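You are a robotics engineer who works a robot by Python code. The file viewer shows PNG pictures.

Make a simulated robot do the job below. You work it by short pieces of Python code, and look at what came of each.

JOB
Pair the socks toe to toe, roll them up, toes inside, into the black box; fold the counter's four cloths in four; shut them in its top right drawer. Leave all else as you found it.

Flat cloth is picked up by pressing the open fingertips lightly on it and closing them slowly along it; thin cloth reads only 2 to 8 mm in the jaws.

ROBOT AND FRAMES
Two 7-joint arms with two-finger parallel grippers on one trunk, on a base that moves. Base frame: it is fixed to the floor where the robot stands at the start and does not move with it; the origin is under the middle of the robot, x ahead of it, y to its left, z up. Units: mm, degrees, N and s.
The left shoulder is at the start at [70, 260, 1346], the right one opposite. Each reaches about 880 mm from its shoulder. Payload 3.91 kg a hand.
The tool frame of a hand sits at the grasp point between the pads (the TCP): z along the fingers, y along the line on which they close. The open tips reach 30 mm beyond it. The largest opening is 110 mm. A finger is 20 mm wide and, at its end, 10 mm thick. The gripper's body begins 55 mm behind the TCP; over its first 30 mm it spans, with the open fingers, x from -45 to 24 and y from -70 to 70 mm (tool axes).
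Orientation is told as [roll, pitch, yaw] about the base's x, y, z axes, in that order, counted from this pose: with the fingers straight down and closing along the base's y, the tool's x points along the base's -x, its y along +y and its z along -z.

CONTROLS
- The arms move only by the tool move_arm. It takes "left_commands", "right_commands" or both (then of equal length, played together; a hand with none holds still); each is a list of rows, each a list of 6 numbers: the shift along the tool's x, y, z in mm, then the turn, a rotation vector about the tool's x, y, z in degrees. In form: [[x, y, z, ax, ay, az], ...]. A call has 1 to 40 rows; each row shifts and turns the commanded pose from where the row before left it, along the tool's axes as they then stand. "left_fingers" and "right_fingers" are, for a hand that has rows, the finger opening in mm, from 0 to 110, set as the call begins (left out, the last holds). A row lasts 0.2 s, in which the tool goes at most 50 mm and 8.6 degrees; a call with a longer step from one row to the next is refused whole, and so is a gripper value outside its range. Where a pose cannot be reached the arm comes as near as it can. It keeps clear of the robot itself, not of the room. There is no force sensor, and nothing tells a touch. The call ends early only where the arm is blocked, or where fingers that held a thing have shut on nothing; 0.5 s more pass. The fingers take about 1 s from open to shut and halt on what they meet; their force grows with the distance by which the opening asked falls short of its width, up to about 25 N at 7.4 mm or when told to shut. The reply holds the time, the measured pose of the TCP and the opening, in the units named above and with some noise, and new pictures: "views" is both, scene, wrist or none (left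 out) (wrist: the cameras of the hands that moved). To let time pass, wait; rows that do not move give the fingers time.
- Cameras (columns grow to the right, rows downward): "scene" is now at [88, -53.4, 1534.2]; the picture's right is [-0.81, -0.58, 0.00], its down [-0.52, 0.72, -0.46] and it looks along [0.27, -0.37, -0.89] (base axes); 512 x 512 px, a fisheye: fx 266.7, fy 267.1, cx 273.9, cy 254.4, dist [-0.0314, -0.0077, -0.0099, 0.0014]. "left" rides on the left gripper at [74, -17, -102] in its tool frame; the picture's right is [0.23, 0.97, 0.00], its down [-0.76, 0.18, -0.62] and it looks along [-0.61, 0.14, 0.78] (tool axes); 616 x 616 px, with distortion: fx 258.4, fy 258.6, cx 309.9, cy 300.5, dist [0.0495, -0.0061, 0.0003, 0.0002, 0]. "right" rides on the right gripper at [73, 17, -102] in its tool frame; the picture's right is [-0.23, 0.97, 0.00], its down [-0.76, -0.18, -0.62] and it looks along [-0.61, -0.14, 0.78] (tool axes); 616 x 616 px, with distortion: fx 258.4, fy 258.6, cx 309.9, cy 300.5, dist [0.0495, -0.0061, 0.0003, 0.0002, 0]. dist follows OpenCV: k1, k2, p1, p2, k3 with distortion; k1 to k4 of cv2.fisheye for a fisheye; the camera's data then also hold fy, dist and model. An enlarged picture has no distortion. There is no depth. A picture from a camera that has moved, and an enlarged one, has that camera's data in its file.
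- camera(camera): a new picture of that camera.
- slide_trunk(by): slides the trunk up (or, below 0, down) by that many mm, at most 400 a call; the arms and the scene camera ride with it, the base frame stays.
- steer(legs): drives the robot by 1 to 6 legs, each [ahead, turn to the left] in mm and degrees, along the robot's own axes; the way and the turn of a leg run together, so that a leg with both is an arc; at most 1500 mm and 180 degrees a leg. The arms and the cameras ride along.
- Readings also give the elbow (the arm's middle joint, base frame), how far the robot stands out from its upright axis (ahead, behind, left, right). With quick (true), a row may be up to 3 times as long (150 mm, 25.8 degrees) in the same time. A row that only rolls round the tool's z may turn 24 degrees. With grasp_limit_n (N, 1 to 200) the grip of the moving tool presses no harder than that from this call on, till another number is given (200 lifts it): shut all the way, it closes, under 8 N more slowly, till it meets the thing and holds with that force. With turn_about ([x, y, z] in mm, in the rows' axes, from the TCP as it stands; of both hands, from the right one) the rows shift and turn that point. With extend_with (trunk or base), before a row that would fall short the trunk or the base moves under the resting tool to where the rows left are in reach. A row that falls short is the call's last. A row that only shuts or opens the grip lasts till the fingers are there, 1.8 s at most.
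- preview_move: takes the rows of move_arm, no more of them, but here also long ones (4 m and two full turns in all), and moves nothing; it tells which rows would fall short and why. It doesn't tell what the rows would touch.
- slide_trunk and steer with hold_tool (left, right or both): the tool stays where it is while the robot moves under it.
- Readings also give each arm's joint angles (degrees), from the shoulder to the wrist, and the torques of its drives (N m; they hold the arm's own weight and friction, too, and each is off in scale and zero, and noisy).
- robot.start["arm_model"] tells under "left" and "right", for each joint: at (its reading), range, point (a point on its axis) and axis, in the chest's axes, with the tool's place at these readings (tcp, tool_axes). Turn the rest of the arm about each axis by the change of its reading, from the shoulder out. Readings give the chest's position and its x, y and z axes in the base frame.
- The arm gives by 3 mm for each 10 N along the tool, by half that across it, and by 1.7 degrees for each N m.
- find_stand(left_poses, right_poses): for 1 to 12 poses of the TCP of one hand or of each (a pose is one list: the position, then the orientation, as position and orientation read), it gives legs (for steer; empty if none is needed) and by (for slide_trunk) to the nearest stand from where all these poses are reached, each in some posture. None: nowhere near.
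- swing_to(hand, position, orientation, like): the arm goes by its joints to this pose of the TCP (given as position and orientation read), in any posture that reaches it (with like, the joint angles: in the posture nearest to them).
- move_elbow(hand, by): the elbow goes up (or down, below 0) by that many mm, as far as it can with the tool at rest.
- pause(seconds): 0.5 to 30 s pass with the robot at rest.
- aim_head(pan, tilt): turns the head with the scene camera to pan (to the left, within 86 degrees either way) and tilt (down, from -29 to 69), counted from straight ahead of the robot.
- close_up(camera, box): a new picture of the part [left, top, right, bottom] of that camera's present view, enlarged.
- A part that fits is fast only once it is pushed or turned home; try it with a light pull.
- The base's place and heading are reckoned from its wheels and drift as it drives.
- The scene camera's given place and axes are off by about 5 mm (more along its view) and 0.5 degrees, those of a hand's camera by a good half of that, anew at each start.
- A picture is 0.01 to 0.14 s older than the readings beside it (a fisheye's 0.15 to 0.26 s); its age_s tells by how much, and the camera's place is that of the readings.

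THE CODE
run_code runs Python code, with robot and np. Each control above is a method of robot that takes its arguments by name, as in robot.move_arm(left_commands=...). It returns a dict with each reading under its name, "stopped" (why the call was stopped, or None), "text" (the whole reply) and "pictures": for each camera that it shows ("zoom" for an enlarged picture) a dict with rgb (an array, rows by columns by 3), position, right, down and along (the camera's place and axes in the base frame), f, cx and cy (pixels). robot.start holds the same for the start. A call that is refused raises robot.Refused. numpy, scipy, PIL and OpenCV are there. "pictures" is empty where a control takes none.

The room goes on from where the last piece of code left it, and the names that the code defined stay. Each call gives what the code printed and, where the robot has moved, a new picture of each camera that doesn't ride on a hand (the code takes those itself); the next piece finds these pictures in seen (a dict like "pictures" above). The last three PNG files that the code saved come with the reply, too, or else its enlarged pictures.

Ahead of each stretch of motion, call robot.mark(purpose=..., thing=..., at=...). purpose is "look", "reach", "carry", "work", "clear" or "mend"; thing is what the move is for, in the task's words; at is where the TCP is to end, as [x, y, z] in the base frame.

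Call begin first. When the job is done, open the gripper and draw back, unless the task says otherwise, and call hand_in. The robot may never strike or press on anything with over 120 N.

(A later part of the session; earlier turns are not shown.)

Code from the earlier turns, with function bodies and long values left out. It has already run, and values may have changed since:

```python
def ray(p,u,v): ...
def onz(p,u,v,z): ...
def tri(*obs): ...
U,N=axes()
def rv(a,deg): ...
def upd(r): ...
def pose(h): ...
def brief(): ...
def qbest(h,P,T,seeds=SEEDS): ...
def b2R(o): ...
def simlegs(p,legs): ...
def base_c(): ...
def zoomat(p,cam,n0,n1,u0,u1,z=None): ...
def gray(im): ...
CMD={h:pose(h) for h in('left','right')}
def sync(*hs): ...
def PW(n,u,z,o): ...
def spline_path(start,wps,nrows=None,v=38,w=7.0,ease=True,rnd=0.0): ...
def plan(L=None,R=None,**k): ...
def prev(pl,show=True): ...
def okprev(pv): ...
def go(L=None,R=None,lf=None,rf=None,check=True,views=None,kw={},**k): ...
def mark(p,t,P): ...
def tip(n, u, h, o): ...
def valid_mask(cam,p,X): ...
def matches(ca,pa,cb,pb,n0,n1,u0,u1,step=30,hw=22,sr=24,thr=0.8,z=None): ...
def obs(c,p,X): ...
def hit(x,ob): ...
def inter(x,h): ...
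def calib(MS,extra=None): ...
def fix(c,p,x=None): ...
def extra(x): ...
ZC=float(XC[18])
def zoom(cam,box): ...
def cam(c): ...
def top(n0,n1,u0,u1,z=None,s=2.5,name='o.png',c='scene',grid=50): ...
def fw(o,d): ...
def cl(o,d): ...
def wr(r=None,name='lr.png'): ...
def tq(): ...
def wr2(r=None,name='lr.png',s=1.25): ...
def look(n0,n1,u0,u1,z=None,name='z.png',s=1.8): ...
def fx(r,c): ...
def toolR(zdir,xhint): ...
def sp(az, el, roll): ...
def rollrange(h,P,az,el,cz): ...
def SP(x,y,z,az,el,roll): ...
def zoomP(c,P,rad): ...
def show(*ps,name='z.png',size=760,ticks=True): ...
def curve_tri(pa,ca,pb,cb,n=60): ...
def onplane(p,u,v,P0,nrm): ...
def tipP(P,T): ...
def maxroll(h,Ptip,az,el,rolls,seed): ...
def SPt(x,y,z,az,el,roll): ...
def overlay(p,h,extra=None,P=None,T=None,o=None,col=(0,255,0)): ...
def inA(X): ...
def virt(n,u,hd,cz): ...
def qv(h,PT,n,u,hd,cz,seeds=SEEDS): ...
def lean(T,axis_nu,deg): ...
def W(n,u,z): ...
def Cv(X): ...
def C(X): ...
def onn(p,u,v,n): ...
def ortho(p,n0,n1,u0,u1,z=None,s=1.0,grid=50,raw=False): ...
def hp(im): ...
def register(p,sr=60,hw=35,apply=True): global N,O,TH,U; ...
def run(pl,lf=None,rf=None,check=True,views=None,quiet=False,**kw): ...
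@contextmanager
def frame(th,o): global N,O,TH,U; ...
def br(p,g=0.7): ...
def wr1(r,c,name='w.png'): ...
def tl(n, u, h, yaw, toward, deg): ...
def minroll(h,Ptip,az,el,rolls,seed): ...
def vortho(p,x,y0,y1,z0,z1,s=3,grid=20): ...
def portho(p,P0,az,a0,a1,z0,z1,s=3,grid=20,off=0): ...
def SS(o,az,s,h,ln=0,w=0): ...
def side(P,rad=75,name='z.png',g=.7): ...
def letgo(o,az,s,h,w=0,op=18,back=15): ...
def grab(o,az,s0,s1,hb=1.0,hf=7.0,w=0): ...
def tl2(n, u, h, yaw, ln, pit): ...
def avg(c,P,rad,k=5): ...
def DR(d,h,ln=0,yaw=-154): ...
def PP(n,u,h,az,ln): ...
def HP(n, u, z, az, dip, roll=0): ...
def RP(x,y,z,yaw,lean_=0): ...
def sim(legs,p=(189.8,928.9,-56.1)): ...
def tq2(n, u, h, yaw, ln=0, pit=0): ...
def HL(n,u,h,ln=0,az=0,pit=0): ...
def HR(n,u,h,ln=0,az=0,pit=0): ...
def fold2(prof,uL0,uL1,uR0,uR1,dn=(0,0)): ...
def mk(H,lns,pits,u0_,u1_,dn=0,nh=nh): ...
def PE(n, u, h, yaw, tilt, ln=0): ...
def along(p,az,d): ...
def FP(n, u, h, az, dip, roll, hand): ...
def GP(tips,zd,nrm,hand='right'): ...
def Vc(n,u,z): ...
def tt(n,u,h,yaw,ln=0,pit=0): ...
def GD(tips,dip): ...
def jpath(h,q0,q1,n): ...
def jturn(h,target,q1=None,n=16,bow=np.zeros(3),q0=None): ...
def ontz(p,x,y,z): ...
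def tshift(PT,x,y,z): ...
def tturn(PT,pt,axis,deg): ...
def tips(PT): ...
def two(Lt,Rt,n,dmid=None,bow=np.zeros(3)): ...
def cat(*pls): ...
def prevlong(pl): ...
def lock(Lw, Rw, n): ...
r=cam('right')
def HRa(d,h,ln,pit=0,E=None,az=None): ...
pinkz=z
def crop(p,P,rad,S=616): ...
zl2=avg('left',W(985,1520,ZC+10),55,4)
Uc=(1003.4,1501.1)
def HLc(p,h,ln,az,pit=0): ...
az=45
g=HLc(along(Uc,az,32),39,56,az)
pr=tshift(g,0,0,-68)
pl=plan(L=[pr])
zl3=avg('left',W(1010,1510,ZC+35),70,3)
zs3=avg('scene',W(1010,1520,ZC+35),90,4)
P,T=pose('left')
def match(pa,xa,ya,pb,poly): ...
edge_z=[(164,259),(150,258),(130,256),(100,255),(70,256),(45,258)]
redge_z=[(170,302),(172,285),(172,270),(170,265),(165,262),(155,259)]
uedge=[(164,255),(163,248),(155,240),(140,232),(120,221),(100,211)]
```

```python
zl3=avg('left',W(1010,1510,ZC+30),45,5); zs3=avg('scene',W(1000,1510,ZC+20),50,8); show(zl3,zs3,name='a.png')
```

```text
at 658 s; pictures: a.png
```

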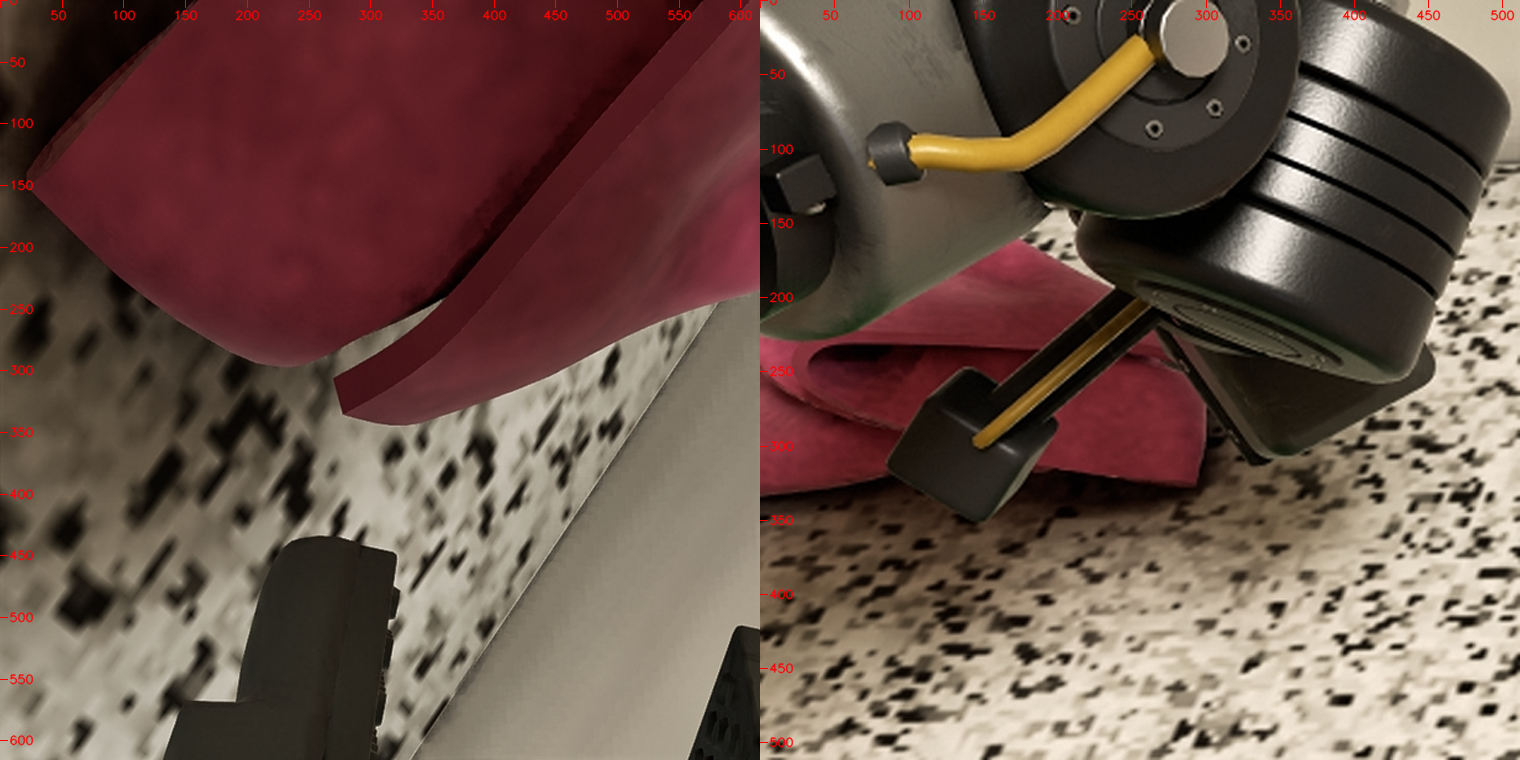

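```python
for nm,o in [('low',[(zl3,22,145),(zs3,294,326)]),('up',[(zl3,273,320),(zs3,282,246)]),('up',[(zl3,273,320),(zs3,286,249)])]:
    X,e=tri(*o); print(nm,C(X)-[0,0,ZC],e,(T.T@(X-P)).round(1))
edge_s=[(286,250),(270,244),(250,240),(200,237),(150,233),(100,231),(60,232)]
for x,y in [(270,307),(320,277),(360,240),(430,160),(500,80)]:
    X,e=match(zl3,x,y,zs3,edge_s); print('front edge underside',C(X)-[0,0,ZC],e,(T.T@(X-P)).round(1))
redge_s=[(294,326),(298,300),(299,275),(294,262),(285,251),(272,246)]
for x,y in [(100,230),(170,280),(230,297),(290,277),(340,248)]:
    X,e=match(zl3,x,y,zs3,redge_s); print('lower flap right edge',C(X)-[0,0,ZC],e,(T.T@(X-P)).round(1))
```

```text
low [ 983.3 1502.6   -2.8] [0.3, 0.3] [ 15.6 -59.7  83.4]
up [1006.5 1504.3   26.6] [1.5, 1.5] [  0.5 -25.5  81.5]
up [1008.2 1504.5   24.5] [2.4, 2.4] [ -0.6 -26.5  83.8]
front edge underside [1001.3 1504.5   30.1] 0.0 [  4.3 -24.6  76.6]
front edge underside [ 996.5 1509.6   37. ] 0.0 [ 11.4 -18.7  73. ]
front edge underside [ 991.8 1514.6   41.8] 0.0 [ 18.3 -14.6  70.6]
front edge underside [ 990.  1527.3   44.7] 0.1 [28.5 -7.9 75.4]
front edge underside [ 989.  1540.3   47.3] 0.1 [38.4 -1.1 81. ]
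lower flap right edge [ 994.3 1500.9    5.4] 0.0 [  6.7 -49.2  84.1]
lower flap right edge [1005.8 1502.7   10.7] 0.0 [ -0.2 -39.6  89. ]
lower flap right edge [1009.6 1505.8   18. ] 0.0 [ -0.7 -30.8  89. ]
lower flap right edge [1013.7 1513.6   20.3] 1.3 [  1.9 -24.2  94.7]
lower flap right edge [1027.6 1524.7   12.2] 5.0 [ -0.2 -21.1 113.9]
at 658 s; pictures: none, as the robot has not moved
```

```python
b0=(P,T@rv([0,0,1],30))
wp=[tshift(b0,4,-11,26),tshift(b0,4,-11,49),tshift(b0,4,-4,66)]
print([C(tips(w))-[0,0,ZC] for w in wp])
go(L=wp,v=14,w=7)
P2,T2=pose('left'); zl4=avg('left',P2+25*T2[:,2],55,3); zs4=avg('scene',W(1000,1520,ZC+20),70,5); show(zl4,zs4,name='a.png')
```

```text
[array([ 992.7, 1502.2,   55.7]), array([1006.1, 1515.8,   42.9]), array([1020.9, 1525.8,   38.4])]
  left tips [1021.  1525.4   38. ] err [ 0.3 -0.4 -0.3] 0.4 open 29.6 q [  76   17 -103   22  -35  -34   16]
at 660 s; pictures: scene, a.png
```

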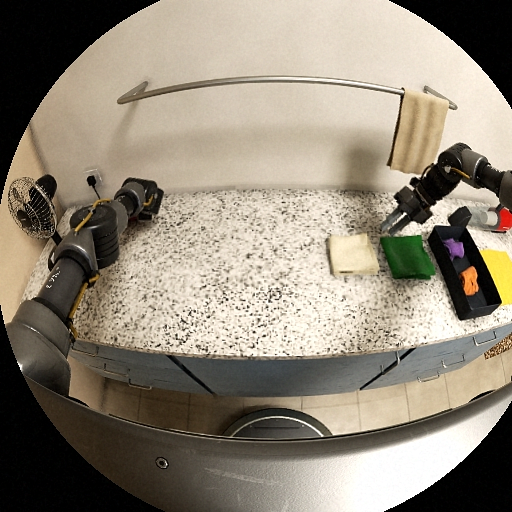

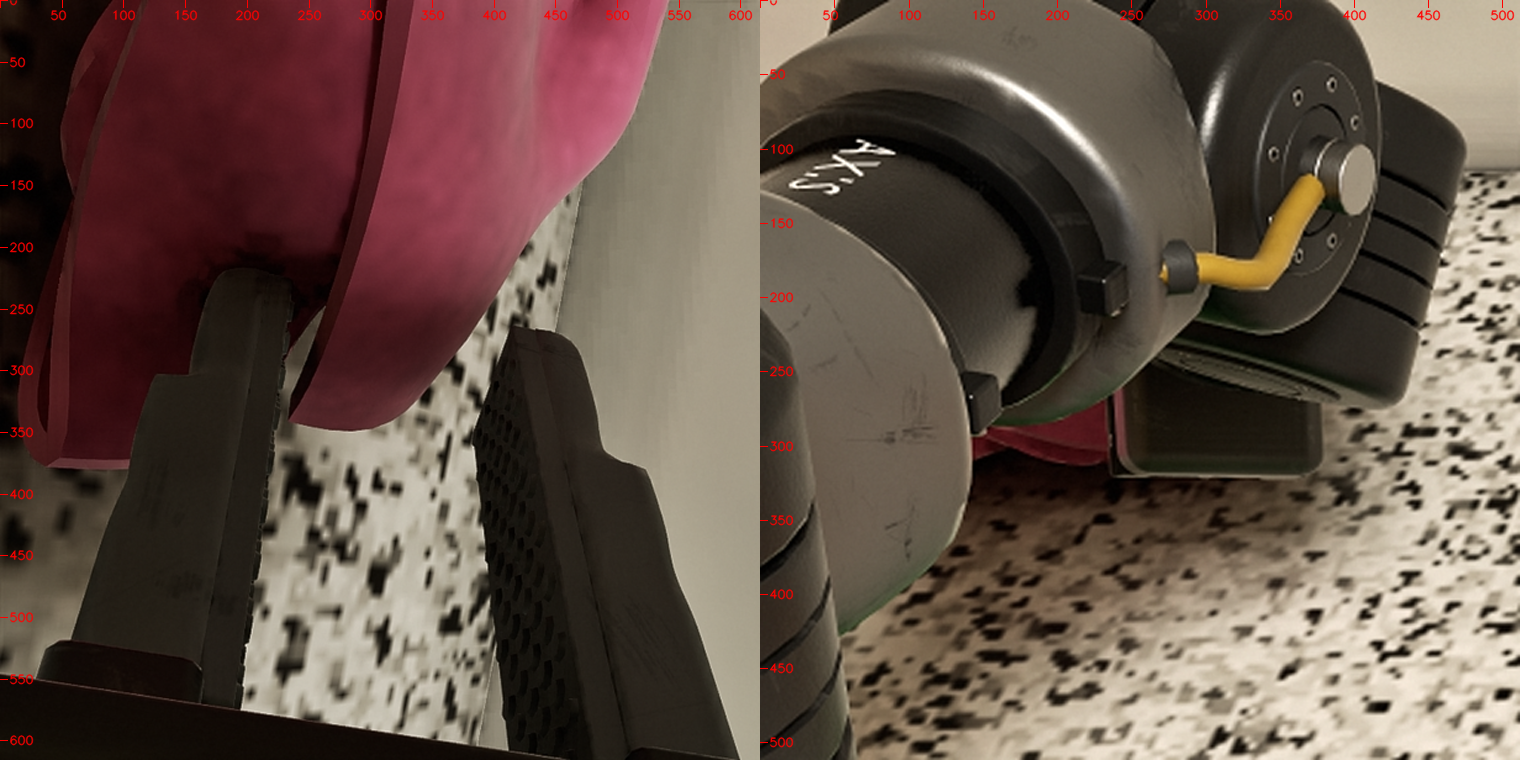

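```python
print(C(onz(zl4,45,376,ZC+2)),C(onz(zl3,22,145,ZC+2)))
P,T=pose('left')
def ontx(p,x,y,xx):
    o,d=ray(p,x,y); o=T.T@(o-P); d=T.T@d; return (o+d*(xx-o[0])/d[0]).round(1)
for xx in (-20,-15,-10,-5,0): 
    q=ontx(zl4,236,338,xx); print(q,C(P+T@q)-[0,0,ZC])
zs4=avg('scene',W(1000,1520,ZC+20),45,8); zr4=avg('right',W(1000,1520,ZC+20),120,6) ; show(zs4,zr4,name='a.png')
```

```text
[ 995.7 1502.3  842.7] [ 978.1 1500.9  842.7]
[-20.  -10.5  40.2] [1028.  1515.4   16.4]
[-15.  -10.9  33.1] [1021.5 1515.2   22.2]
[-10.  -11.4  26. ] [1014.9 1515.1   27.9]
[ -5.  -11.8  18.9] [1008.5 1514.9   33.7]
[  0.  -12.3  11.8] [1001.9 1514.7   39.5]
at 660 s; pictures: a.png
```

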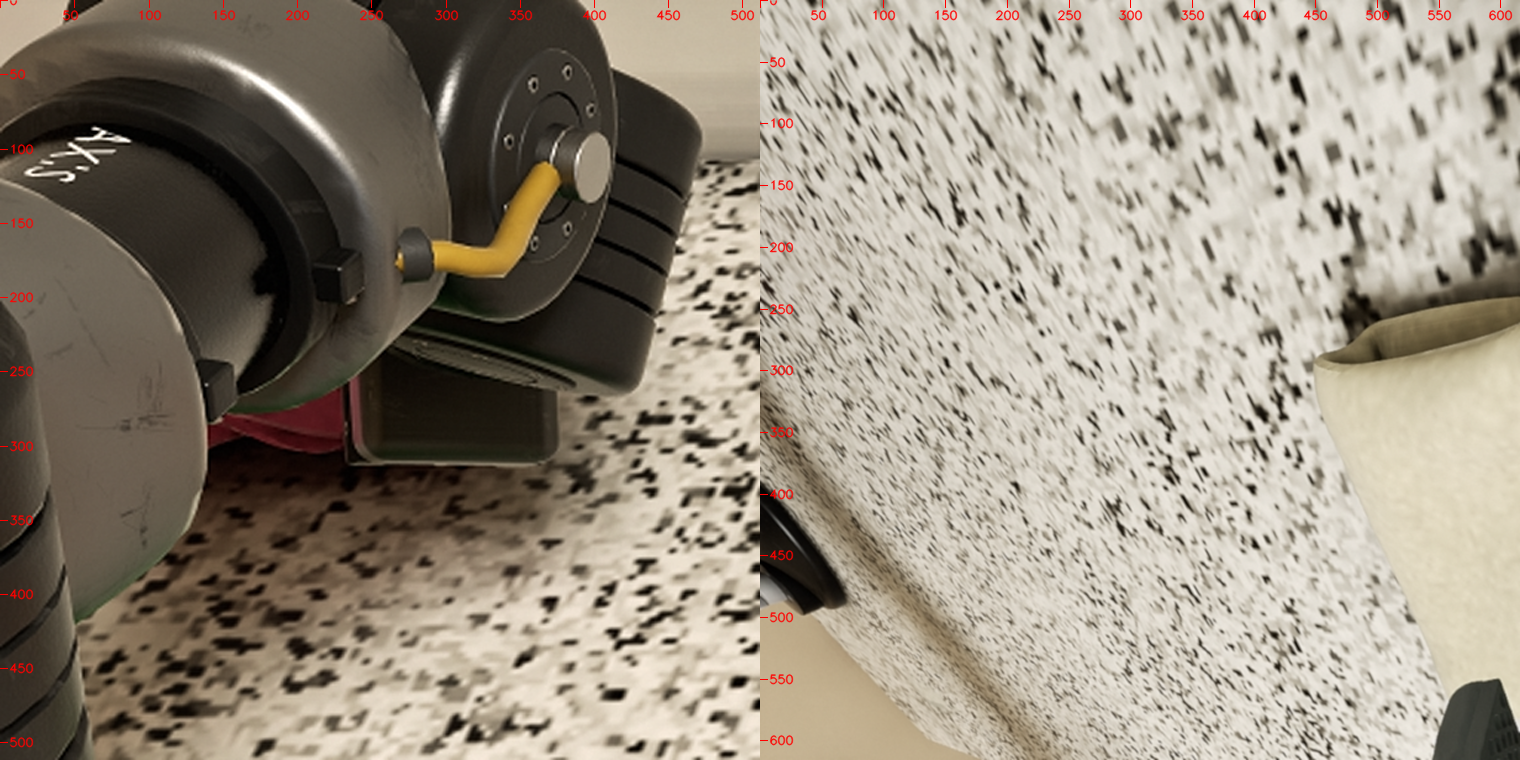

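```python
b1=CMD['left']; wp=[tshift(b1,0,5,3),tshift(b1,0,11,16)]
pl=plan(L=wp,v=7); prev(pl)
run(pl)
P,T=pose('left'); zl4=avg('left',P+25*T[:,2],55,3); show(zl4,name='a.png'); print(C(onz(zl4,45,376,ZC+2)))
```

```text
4 rows: every row is in reach
  left tips [1035.1 1535.4   37.7] err [-2.7  0.2  0.2] 0.3 open 29.6 q [ 65  15 -54  17   0 -45 -46]
[1009.4 1512.9  842.7]
at 661 s; pictures: scene, a.png
```

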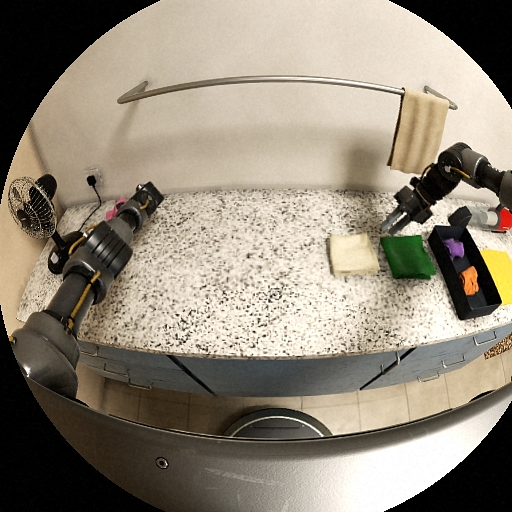

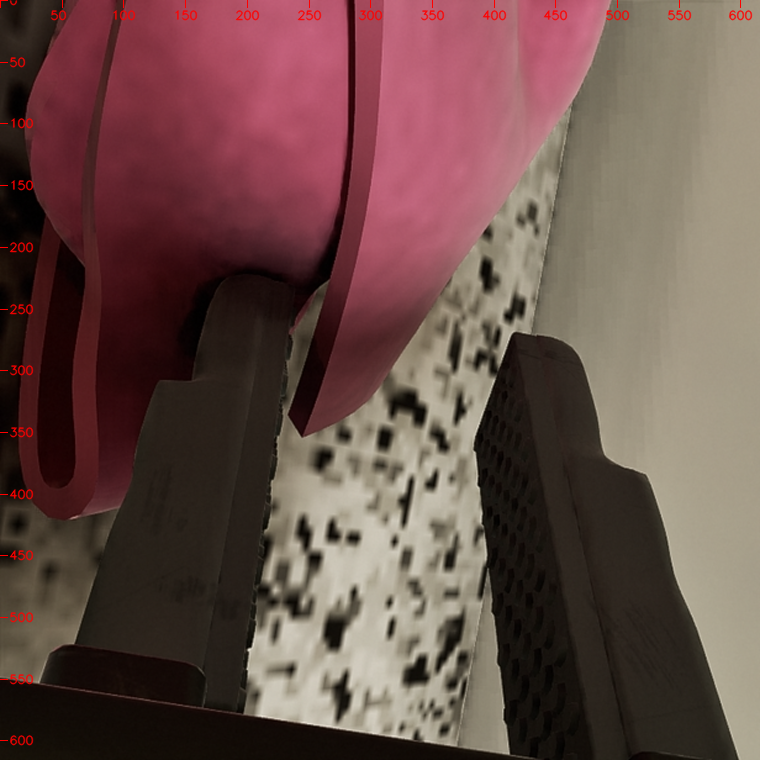

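```python
go(L=tshift(CMD['left'],2,-8,1.5),nrows=4,lf=0,kw=dict(grasp_limit_n=22))
P,T=pose('left'); zl4=avg('left',P+25*T[:,2],45,3); show(zl4,name='a.png')
```

```text
left tips [1032.4 1538.4   31.1] err [ 0.1  0.6 -0.5] 0.2 open 2.8 q [ 65  16 -55  18  -1 -45 -44]
at 663 s; pictures: scene, a.png
```

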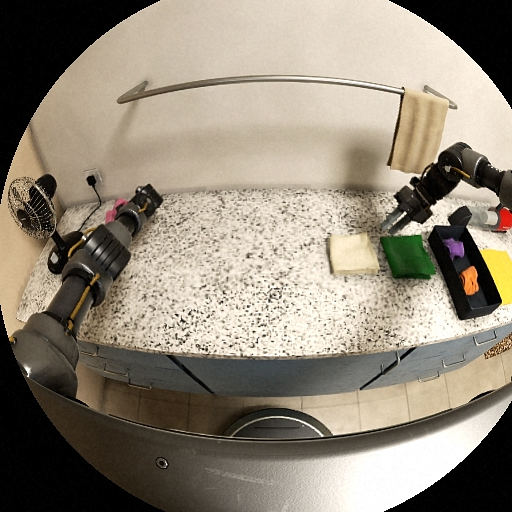

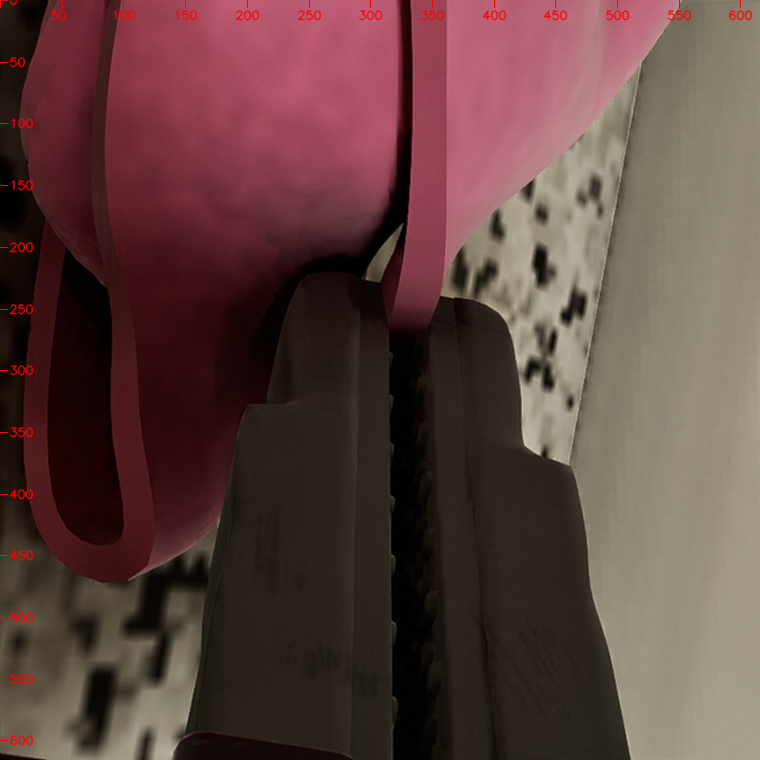

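```python
fin=HL(810,1090,205,28,0,38)
mark('carry','pink cloth',fin)
w1=HL(985,1475,75,52,35,0); w2=HL(900,1320,140,40,15,15)
pl=plan(L=[w1,w2],v=32); prev({'left':pl['left']+plan(L=[w2,fin],nrows=14)['left'][7:]})
run(pl)
l=cam('left'); zs=avg('scene',W(930,1400,ZC+60),220,3); show(l,zs,name='a.png')
```

```text
18 rows: every row is in reach
  left tips [ 901.2 1319.6  142.3] err [ 1.3 -0.6 -0.2] 0.5 open 2.8 q [ 39  -4  17  98 -35 -94 -52]
at 666 s; pictures: scene, a.png
```

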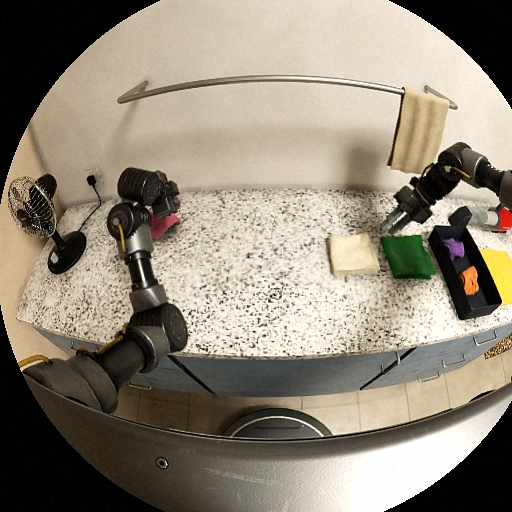

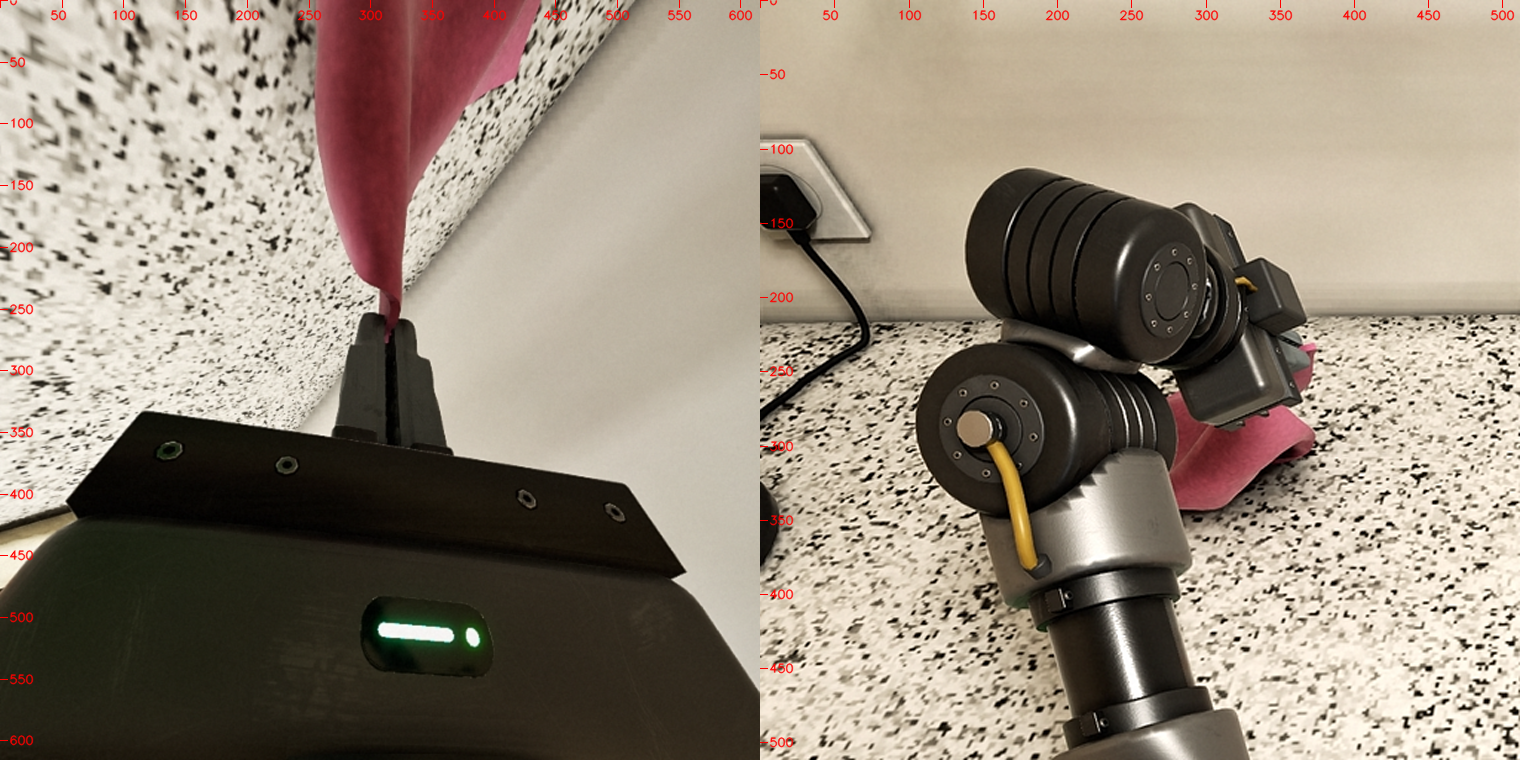

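```python
brief()
pl=plan(L=[fin],v=32); prev(pl)
run(pl); brief()
upd(robot.slide_trunk(by=185,hold_tool='right')); sync(); robot.pause(seconds=1); brief()
l=cam('left'); r=cam('right'); zs=avg('scene',W(820,1080,ZC+230),230,3); show(l,r,name='a.png'); show(zs,name='b.png',size=900)
```

```text
t 665.5 stop None base [ 194.2 1039.7] -0.1 chest z 1232.5 out [720.0, 280.0, 370.0, 560.0]
left nuz [ 881.1 1320.2 1005.3] rpy [ 39.8 -14.7 -74.6] open 2.8 q [ 38.7  -4.4  17.2  97.9 -34.6 -94.4 -51.5] elb [ 525.4 1279.5  956. ]
right nuz [813.1 720.  970.8] rpy [ -31.6   -0.1 -179. ] open 28.4 q [  98.7   39.7 -117.1   68.6  -53.2   40.9  -52.8] elb [ 568.2  558.  1265. ]
9 rows: left hand would fall short: row 9 (row 9: the arm would meet the robot's body; short by 18.0 mm and 2.0 degrees; another posture of the arm reaches the last pose; with extend_with the robot looks for a place from which the rows are in reach)
Traceback (most recent call last):
  File "code264", line 3, in <module>
    run(pl); brief()
    ~~~^^^^
  File "code63", line 45, in run
    if not okprev(pv): raise RuntimeError(pv['text'])
                       ^^^^^^^^^^^^^^^^^^^^^^^^^^^^^^
RuntimeError: left hand would fall short: row 9 (row 9: the arm would meet the robot's body; short by 18.0 mm and 2.0 degrees; another posture of the arm reaches the last pose; with extend_with the robot looks for a place from which the rows are in reach)
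at 666 s; pictures: scene
```

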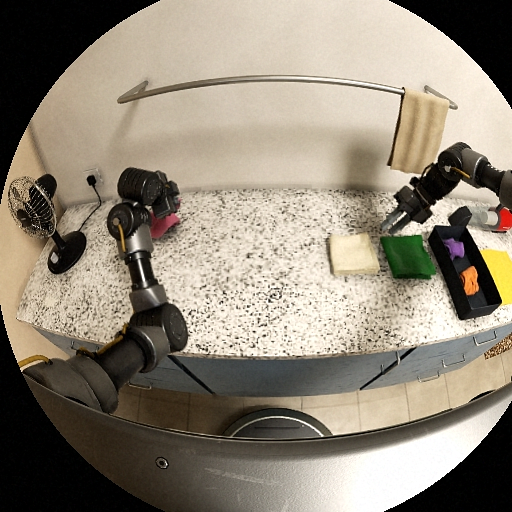

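```python
fin=HL(820,1120,200,32,0,36)
mark('carry','pink cloth',fin)
pl=plan(L=[fin],v=32); pv=prev(pl)
run(pl); brief()
upd(robot.slide_trunk(by=188,hold_tool='right')); sync(); robot.pause(seconds=1); brief()
l=cam('left'); r=cam('right'); zs=avg('scene',W(820,1080,ZC+230),230,3); show(l,r,name='a.png'); show(zs,name='b.png',size=900)
```

```text
8 rows: every row is in reach
  left tips [ 821.7 1119.1  205.8] err [ 1.7 -0.9 -0.1] 0.1 open 2.8 q [  40  -11  -12  109   49 -115 -102]
t 669.2 stop None base [ 194.2 1039.7] -0.1 chest z 1232.9 out [720.0, 280.0, 330.0, 560.0]
left nuz [ 805.8 1134.1 1067.1] rpy [ 32.  -36.  -89.9] open 2.8 q [  39.9  -11.1  -12.3  108.9   49.4 -114.6 -101.7] elb [ 527.  1219.4  969. ]
right nuz [813.4 720.9 970.8] rpy [ -31.6   -0.1 -179. ] open 28.4 q [  98.7   39.7 -117.1   68.6  -53.1   40.9  -52.8] elb [ 568.2  558.  1266. ]
t 672.8 stop None base [ 194.2 1039.7] -0.1 chest z 1420.9 out [720.0, 280.0, 330.0, 500.0]
left nuz [ 805.5 1134.1 1254.7] rpy [ 31.9 -36.  -89.9] open 2.8 q [  39.8  -11.2  -12.2  109.    49.1 -114.6 -101.6] elb [ 525.6 1219.4 1156. ]
right nuz [813.2 721.  969.7] rpy [ -31.6   -0.1 -179. ] open 28.4 q [  76.5   30.1 -119.8   46.6  -38.2   43.2  -58.8] elb [ 588.8  612.5 1326. ]
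at 677 s; pictures: scene, a.png, b.png
```

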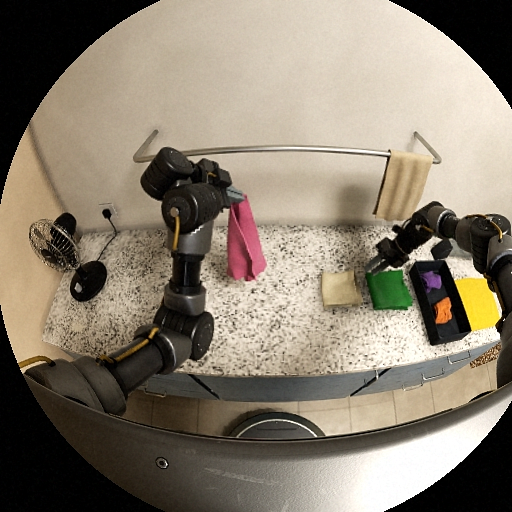

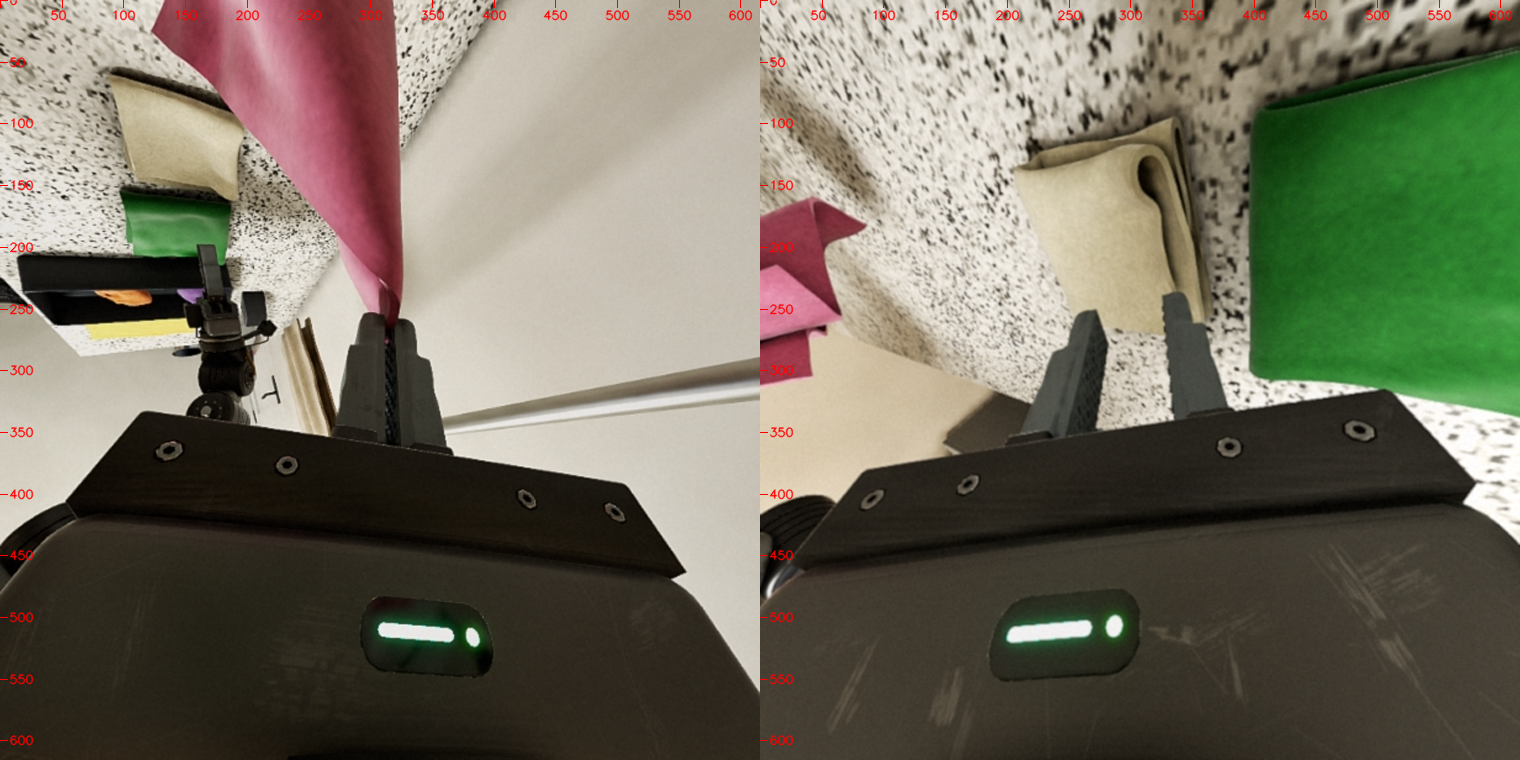

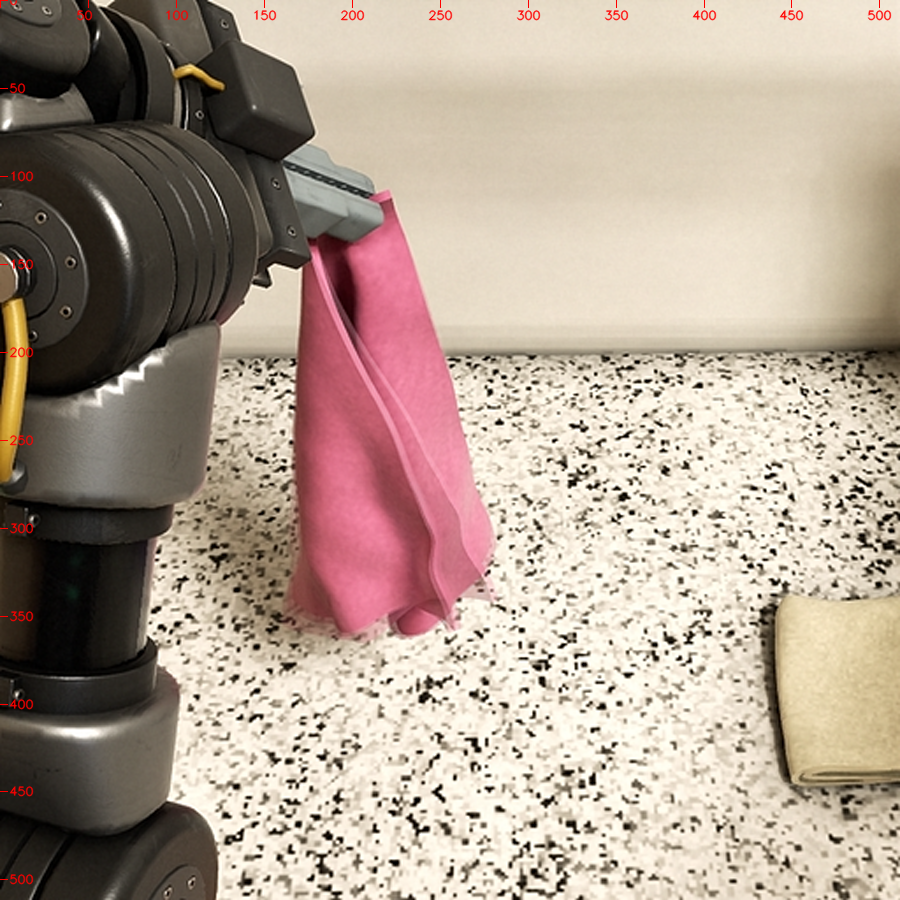

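```python
zs=avg('scene',W(810,1100,ZC+170),130,5); zr=zoom('right',[0,130,190,320]); show(zs,zr,name='a.png',size=850)
zl=zoom('left',[100,0,350,250]); show(zl,name='b.png')
```

```text
at 677 s; pictures: a.png, b.png
```

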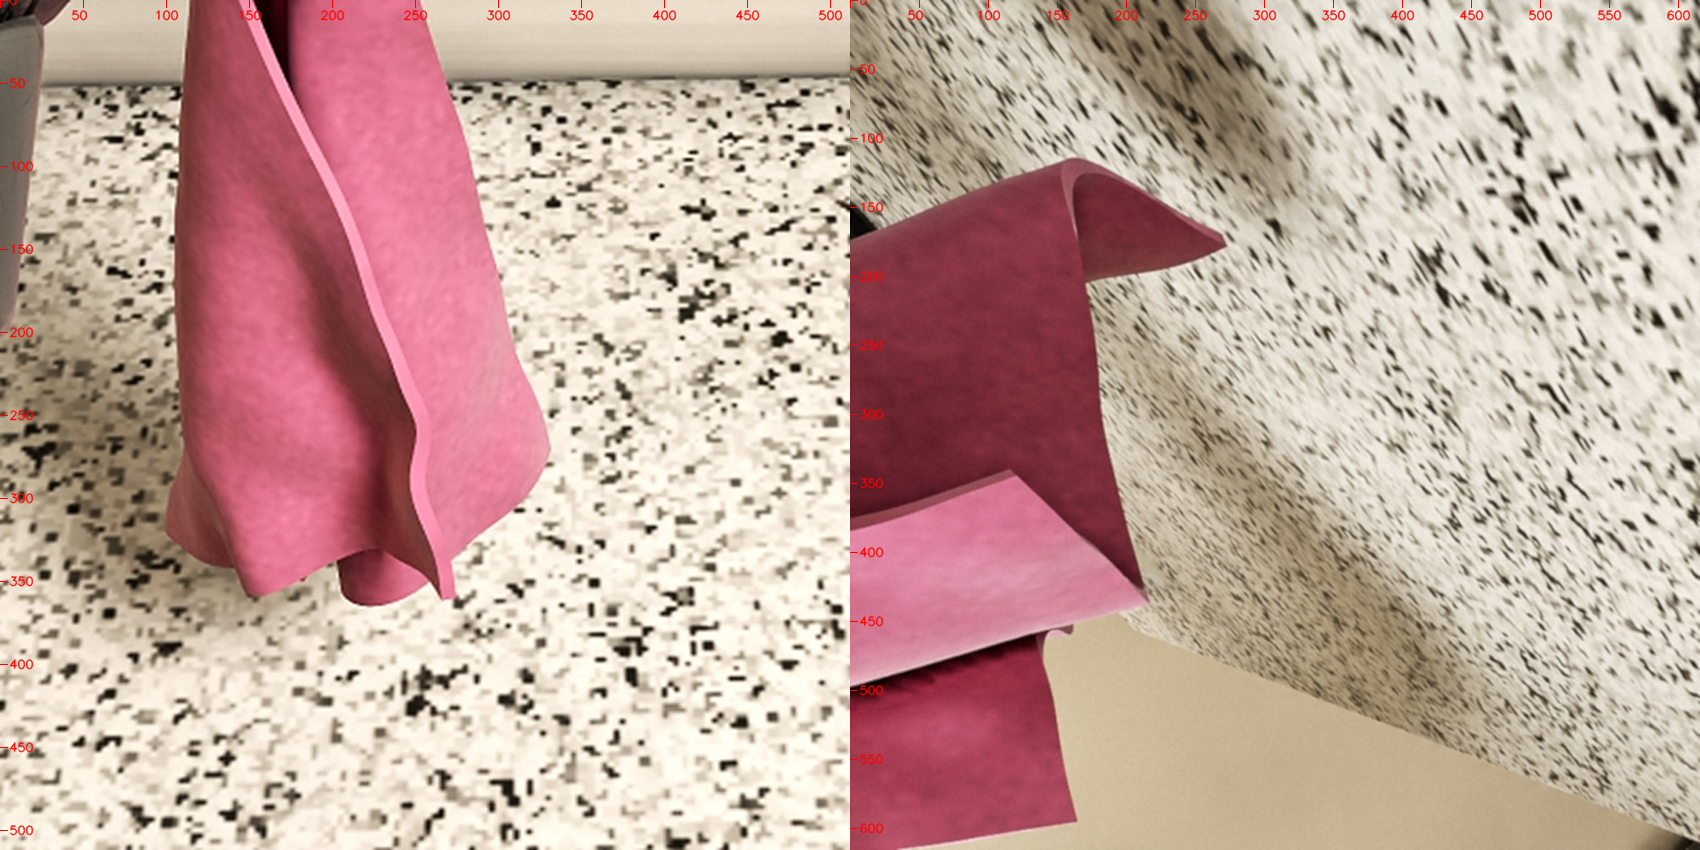

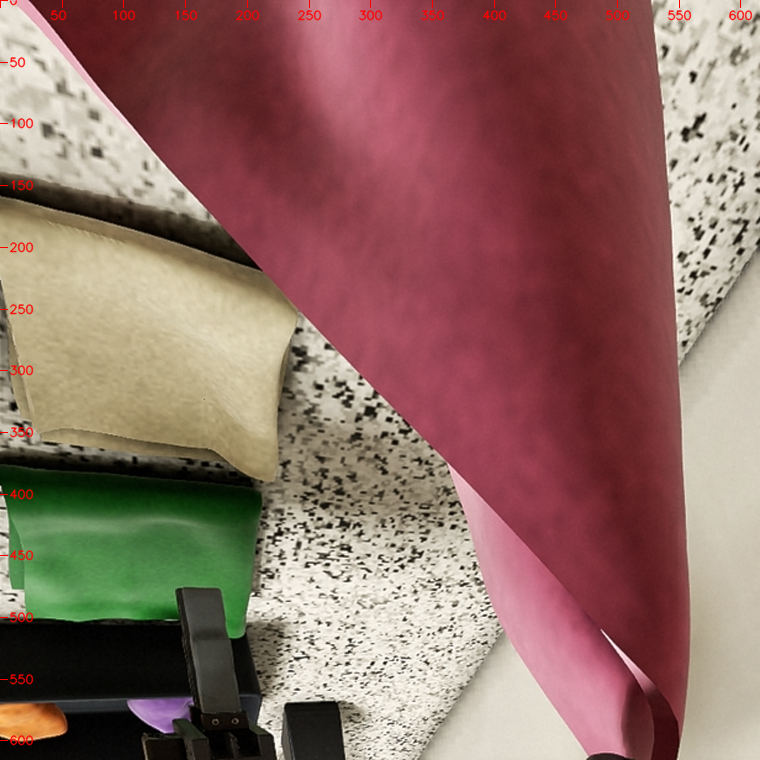

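```python
B1,e=tri((zs,270,361),(zr,164,595)); print('B1',C(B1)-[0,0,ZC],e)
zr2=zoom('right',[0,220,120,340]); show(zr2,name='a.png')
es=[(270,361),(262,325),(251,292),(254,255),(225,190),(205,125),(160,40)]
ptsE=[]
for x,y in [(120,602),(80,608),(40,614)]:
    X,e=match(zr,x,y,zs,es); ptsE.append(X); print('edge AB',C(X)-[0,0,ZC],e)
bs=[(266,360),(258,350),(245,337),(232,331),(215,333),(195,345)]
ptsB=[]
for x,y in [(157,560),(150,520),(141,480)]:
    X,e=match(zr,x,y,zs,bs); ptsB.append(X); print('edge BC',C(X)-[0,0,ZC],e)
print(np.linalg.norm(B1-tips(pose('left'))))
```

```text
B1 [ 735.5 1092.4  181.9] [1.6, 1.6]
edge AB [ 739.6 1094.1  191.8] 0.0
edge AB [ 744.4 1095.8  201.1] 0.1
edge AB [ 748.9 1098.2  210. ] 0.0
edge BC [ 745.2 1096.8  173.9] 0.0
edge BC [ 757.5 1102.5  165.5] 0.0
edge BC [ 769.7 1110.   157.4] 0.0
229.81790662637653
at 677 s; pictures: a.png
```

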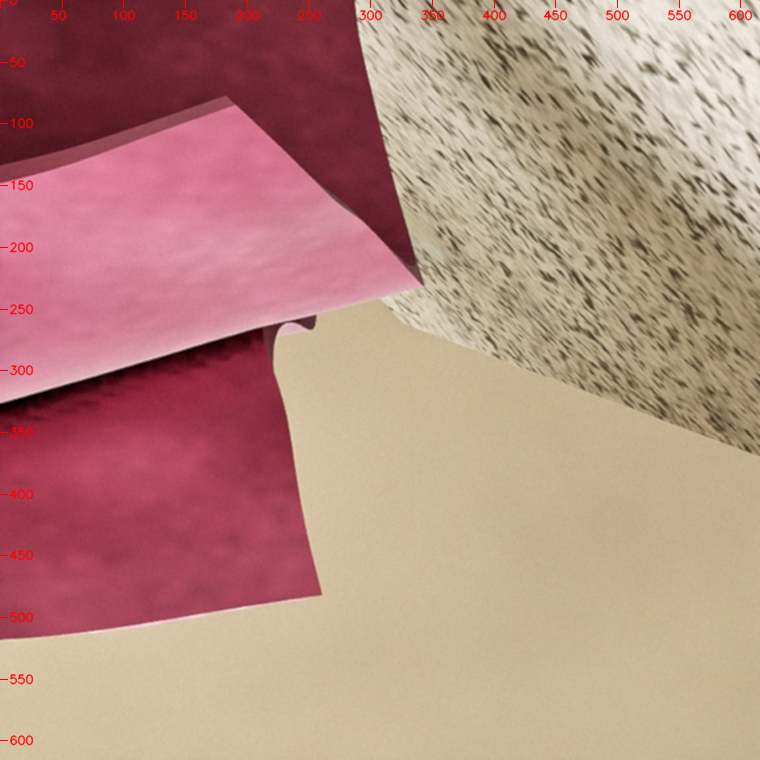

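```python
eAB=ptsE[-1]-B1; eAB/=np.linalg.norm(eAB); eBC=ptsB[1]-B1; eBC/=np.linalg.norm(eBC)
nC=np.cross(eAB,eBC); nC/=np.linalg.norm(nC); nC*=np.sign(-nC@U); print(Cv(nC*100))
e1=np.array([0,0,-1.])+nC*nC[2]; e1/=np.linalg.norm(e1); e0=np.cross(nC,e1); e0*=np.sign(e0@N)
for dip in (10,20,30):
    zd=e0*np.cos(np.radians(dip))+e1*np.sin(np.radians(dip)); crs=B1+eAB*22
    g=GD(crs+zd*24,dip); pre=GD(crs-zd*45,dip)
    q1,mg=qbest('right',*pre); print(dip,q1.round(),mg,qbest('right',*g)[1])
    pl=plan(R=[pre]); prev({'right':pl['right']+[g]})
```

```text
[ 41.3 -91.1  -0.7]
10 [  9.   9. -63. 106.  38. -27.   3.] 32.190917559905394 28.99625710762421
25 rows: every row is in reach
20 [ 12.   7. -62. 111.  40. -44.  -1.] 30.46112385955061 30.99184214175337
25 rows: every row is in reach
30 [ 37.  13. -88. 113.  54. -67.  16.] 29.730032674656798 32.90800305292749
25 rows: every row is in reach
at 677 s; pictures: scene
```

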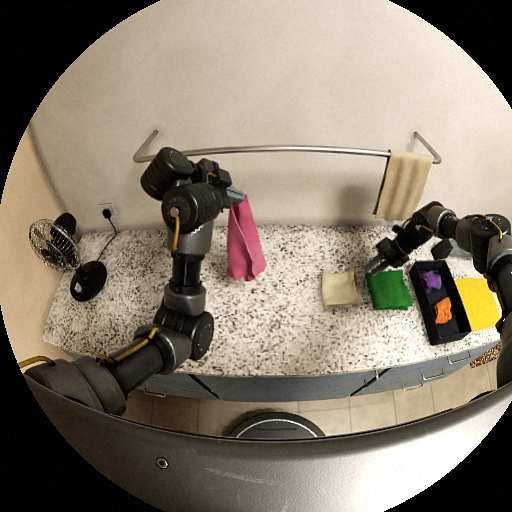

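```python
dip=22; zd=e0*np.cos(np.radians(dip))+e1*np.sin(np.radians(dip)); crs=B1+eAB*22
g=GD(crs+zd*24,dip); pre=GD(crs-zd*45,dip)
pl=plan(R=[pre],w=7.4); n_=len(pl['right'])
pl['right']=[(P+Vc(-30,0,15)*np.sin(np.pi*(i+1)/n_),T) for i,(P,T) in enumerate(pl['right'])]
for P,T in pl['right'][::3]: print((C(P+30*T[:,2])-[0,0,ZC]).round(),(C(P+T@[85,17,-102])-[0,0,ZC]).round())
mark('reach','pink cloth, second corner',g)
run(pl,rf=34)
P,T=pose('right'); zr=avg('right',crs,60,3); zs=avg('scene',crs,80,4); show(zs,zr,name='a.png')
```

```text
[805. 749. 109.] [889. 657. 207.]
[781. 789. 128.] [851. 669. 204.]
[758. 836. 149.] [801. 692. 196.]
[738. 890. 170.] [739. 733. 185.]
[722. 945. 189.] [674. 795. 177.]
[712. 995. 204.] [619. 871. 175.]
[ 707. 1036.  213.] [583. 944. 179.]
[ 707. 1069.  217.] [ 563. 1010.  186.]
  right tips [ 705.9 1078.5  220.1] err [-0.9 -0.7  1.9] 0.2 open 34.4 q [ 19  10 -71 112  47 -50   2]
at 683 s; pictures: scene, a.png
```

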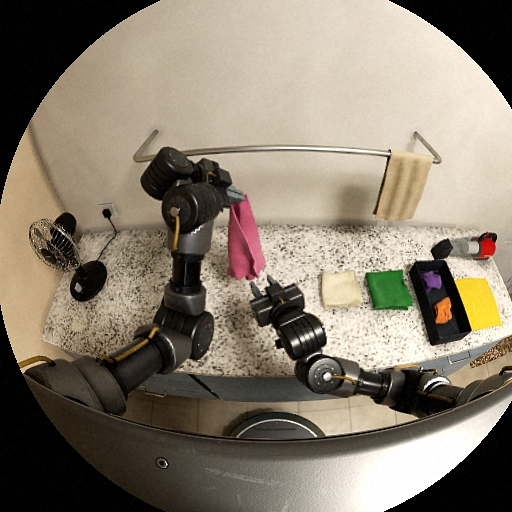

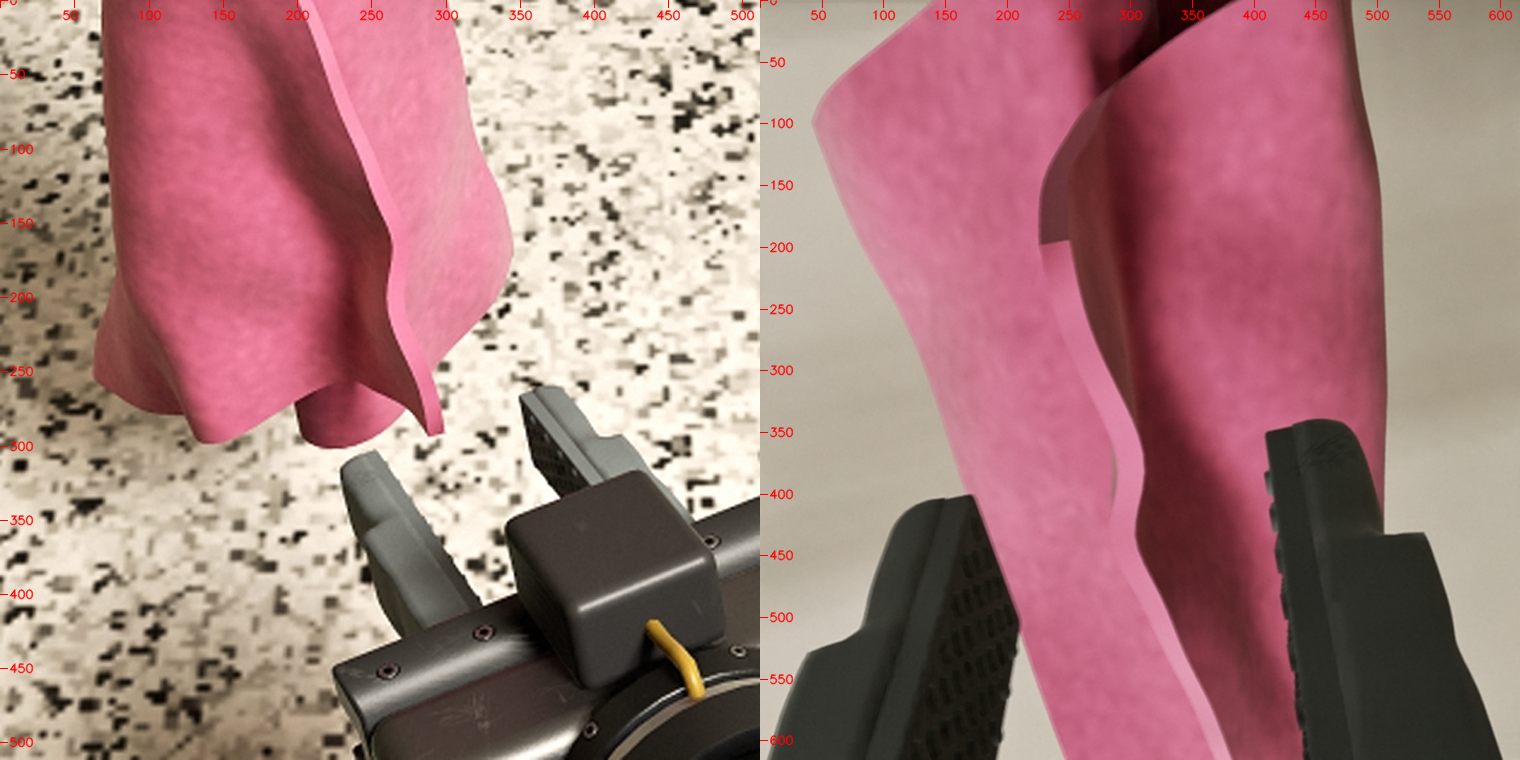

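```python
X,e=tri((zr,238,196),(zs,292,291)); q=T.T@(X-P); print(C(X)-[0,0,ZC],e,q.round(1))
for x,y in [(262,290),(297,360)]:
    X2,e=match(zr,x,y,zs,[(292,291),(283,255),(268,215),(265,190),(268,160),(250,100)]); print((T.T@(X2-P)).round(1),e)
```

```text
[ 743.9 1086.8  179.6] [0.0, 0.0] [23.3 -8.6 80.4]
[ -4.6 -13.3 106.7] 0.0
[ 2.7 -1.7 51.2] 0.0
at 683 s; pictures: none, as the robot has not moved
```

```python
b0=CMD['right']
go(R=[tshift(b0,2.5,-7,35),tshift(b0,2.5,-7,75)],v=18)
P,T=pose('right'); zr=avg('right',P+25*T[:,2],50,2); zs=avg('scene',P+25*T[:,2],80,2); show(zs,zr,name='a.png')
```

```text
right tips [ 771.  1100.9  190. ] err [-1.1 -0.4  2.2] 0.1 open 34.4 q [ 24   8 -67  96  32 -44  18]
at 688 s; pictures: scene, a.png
```

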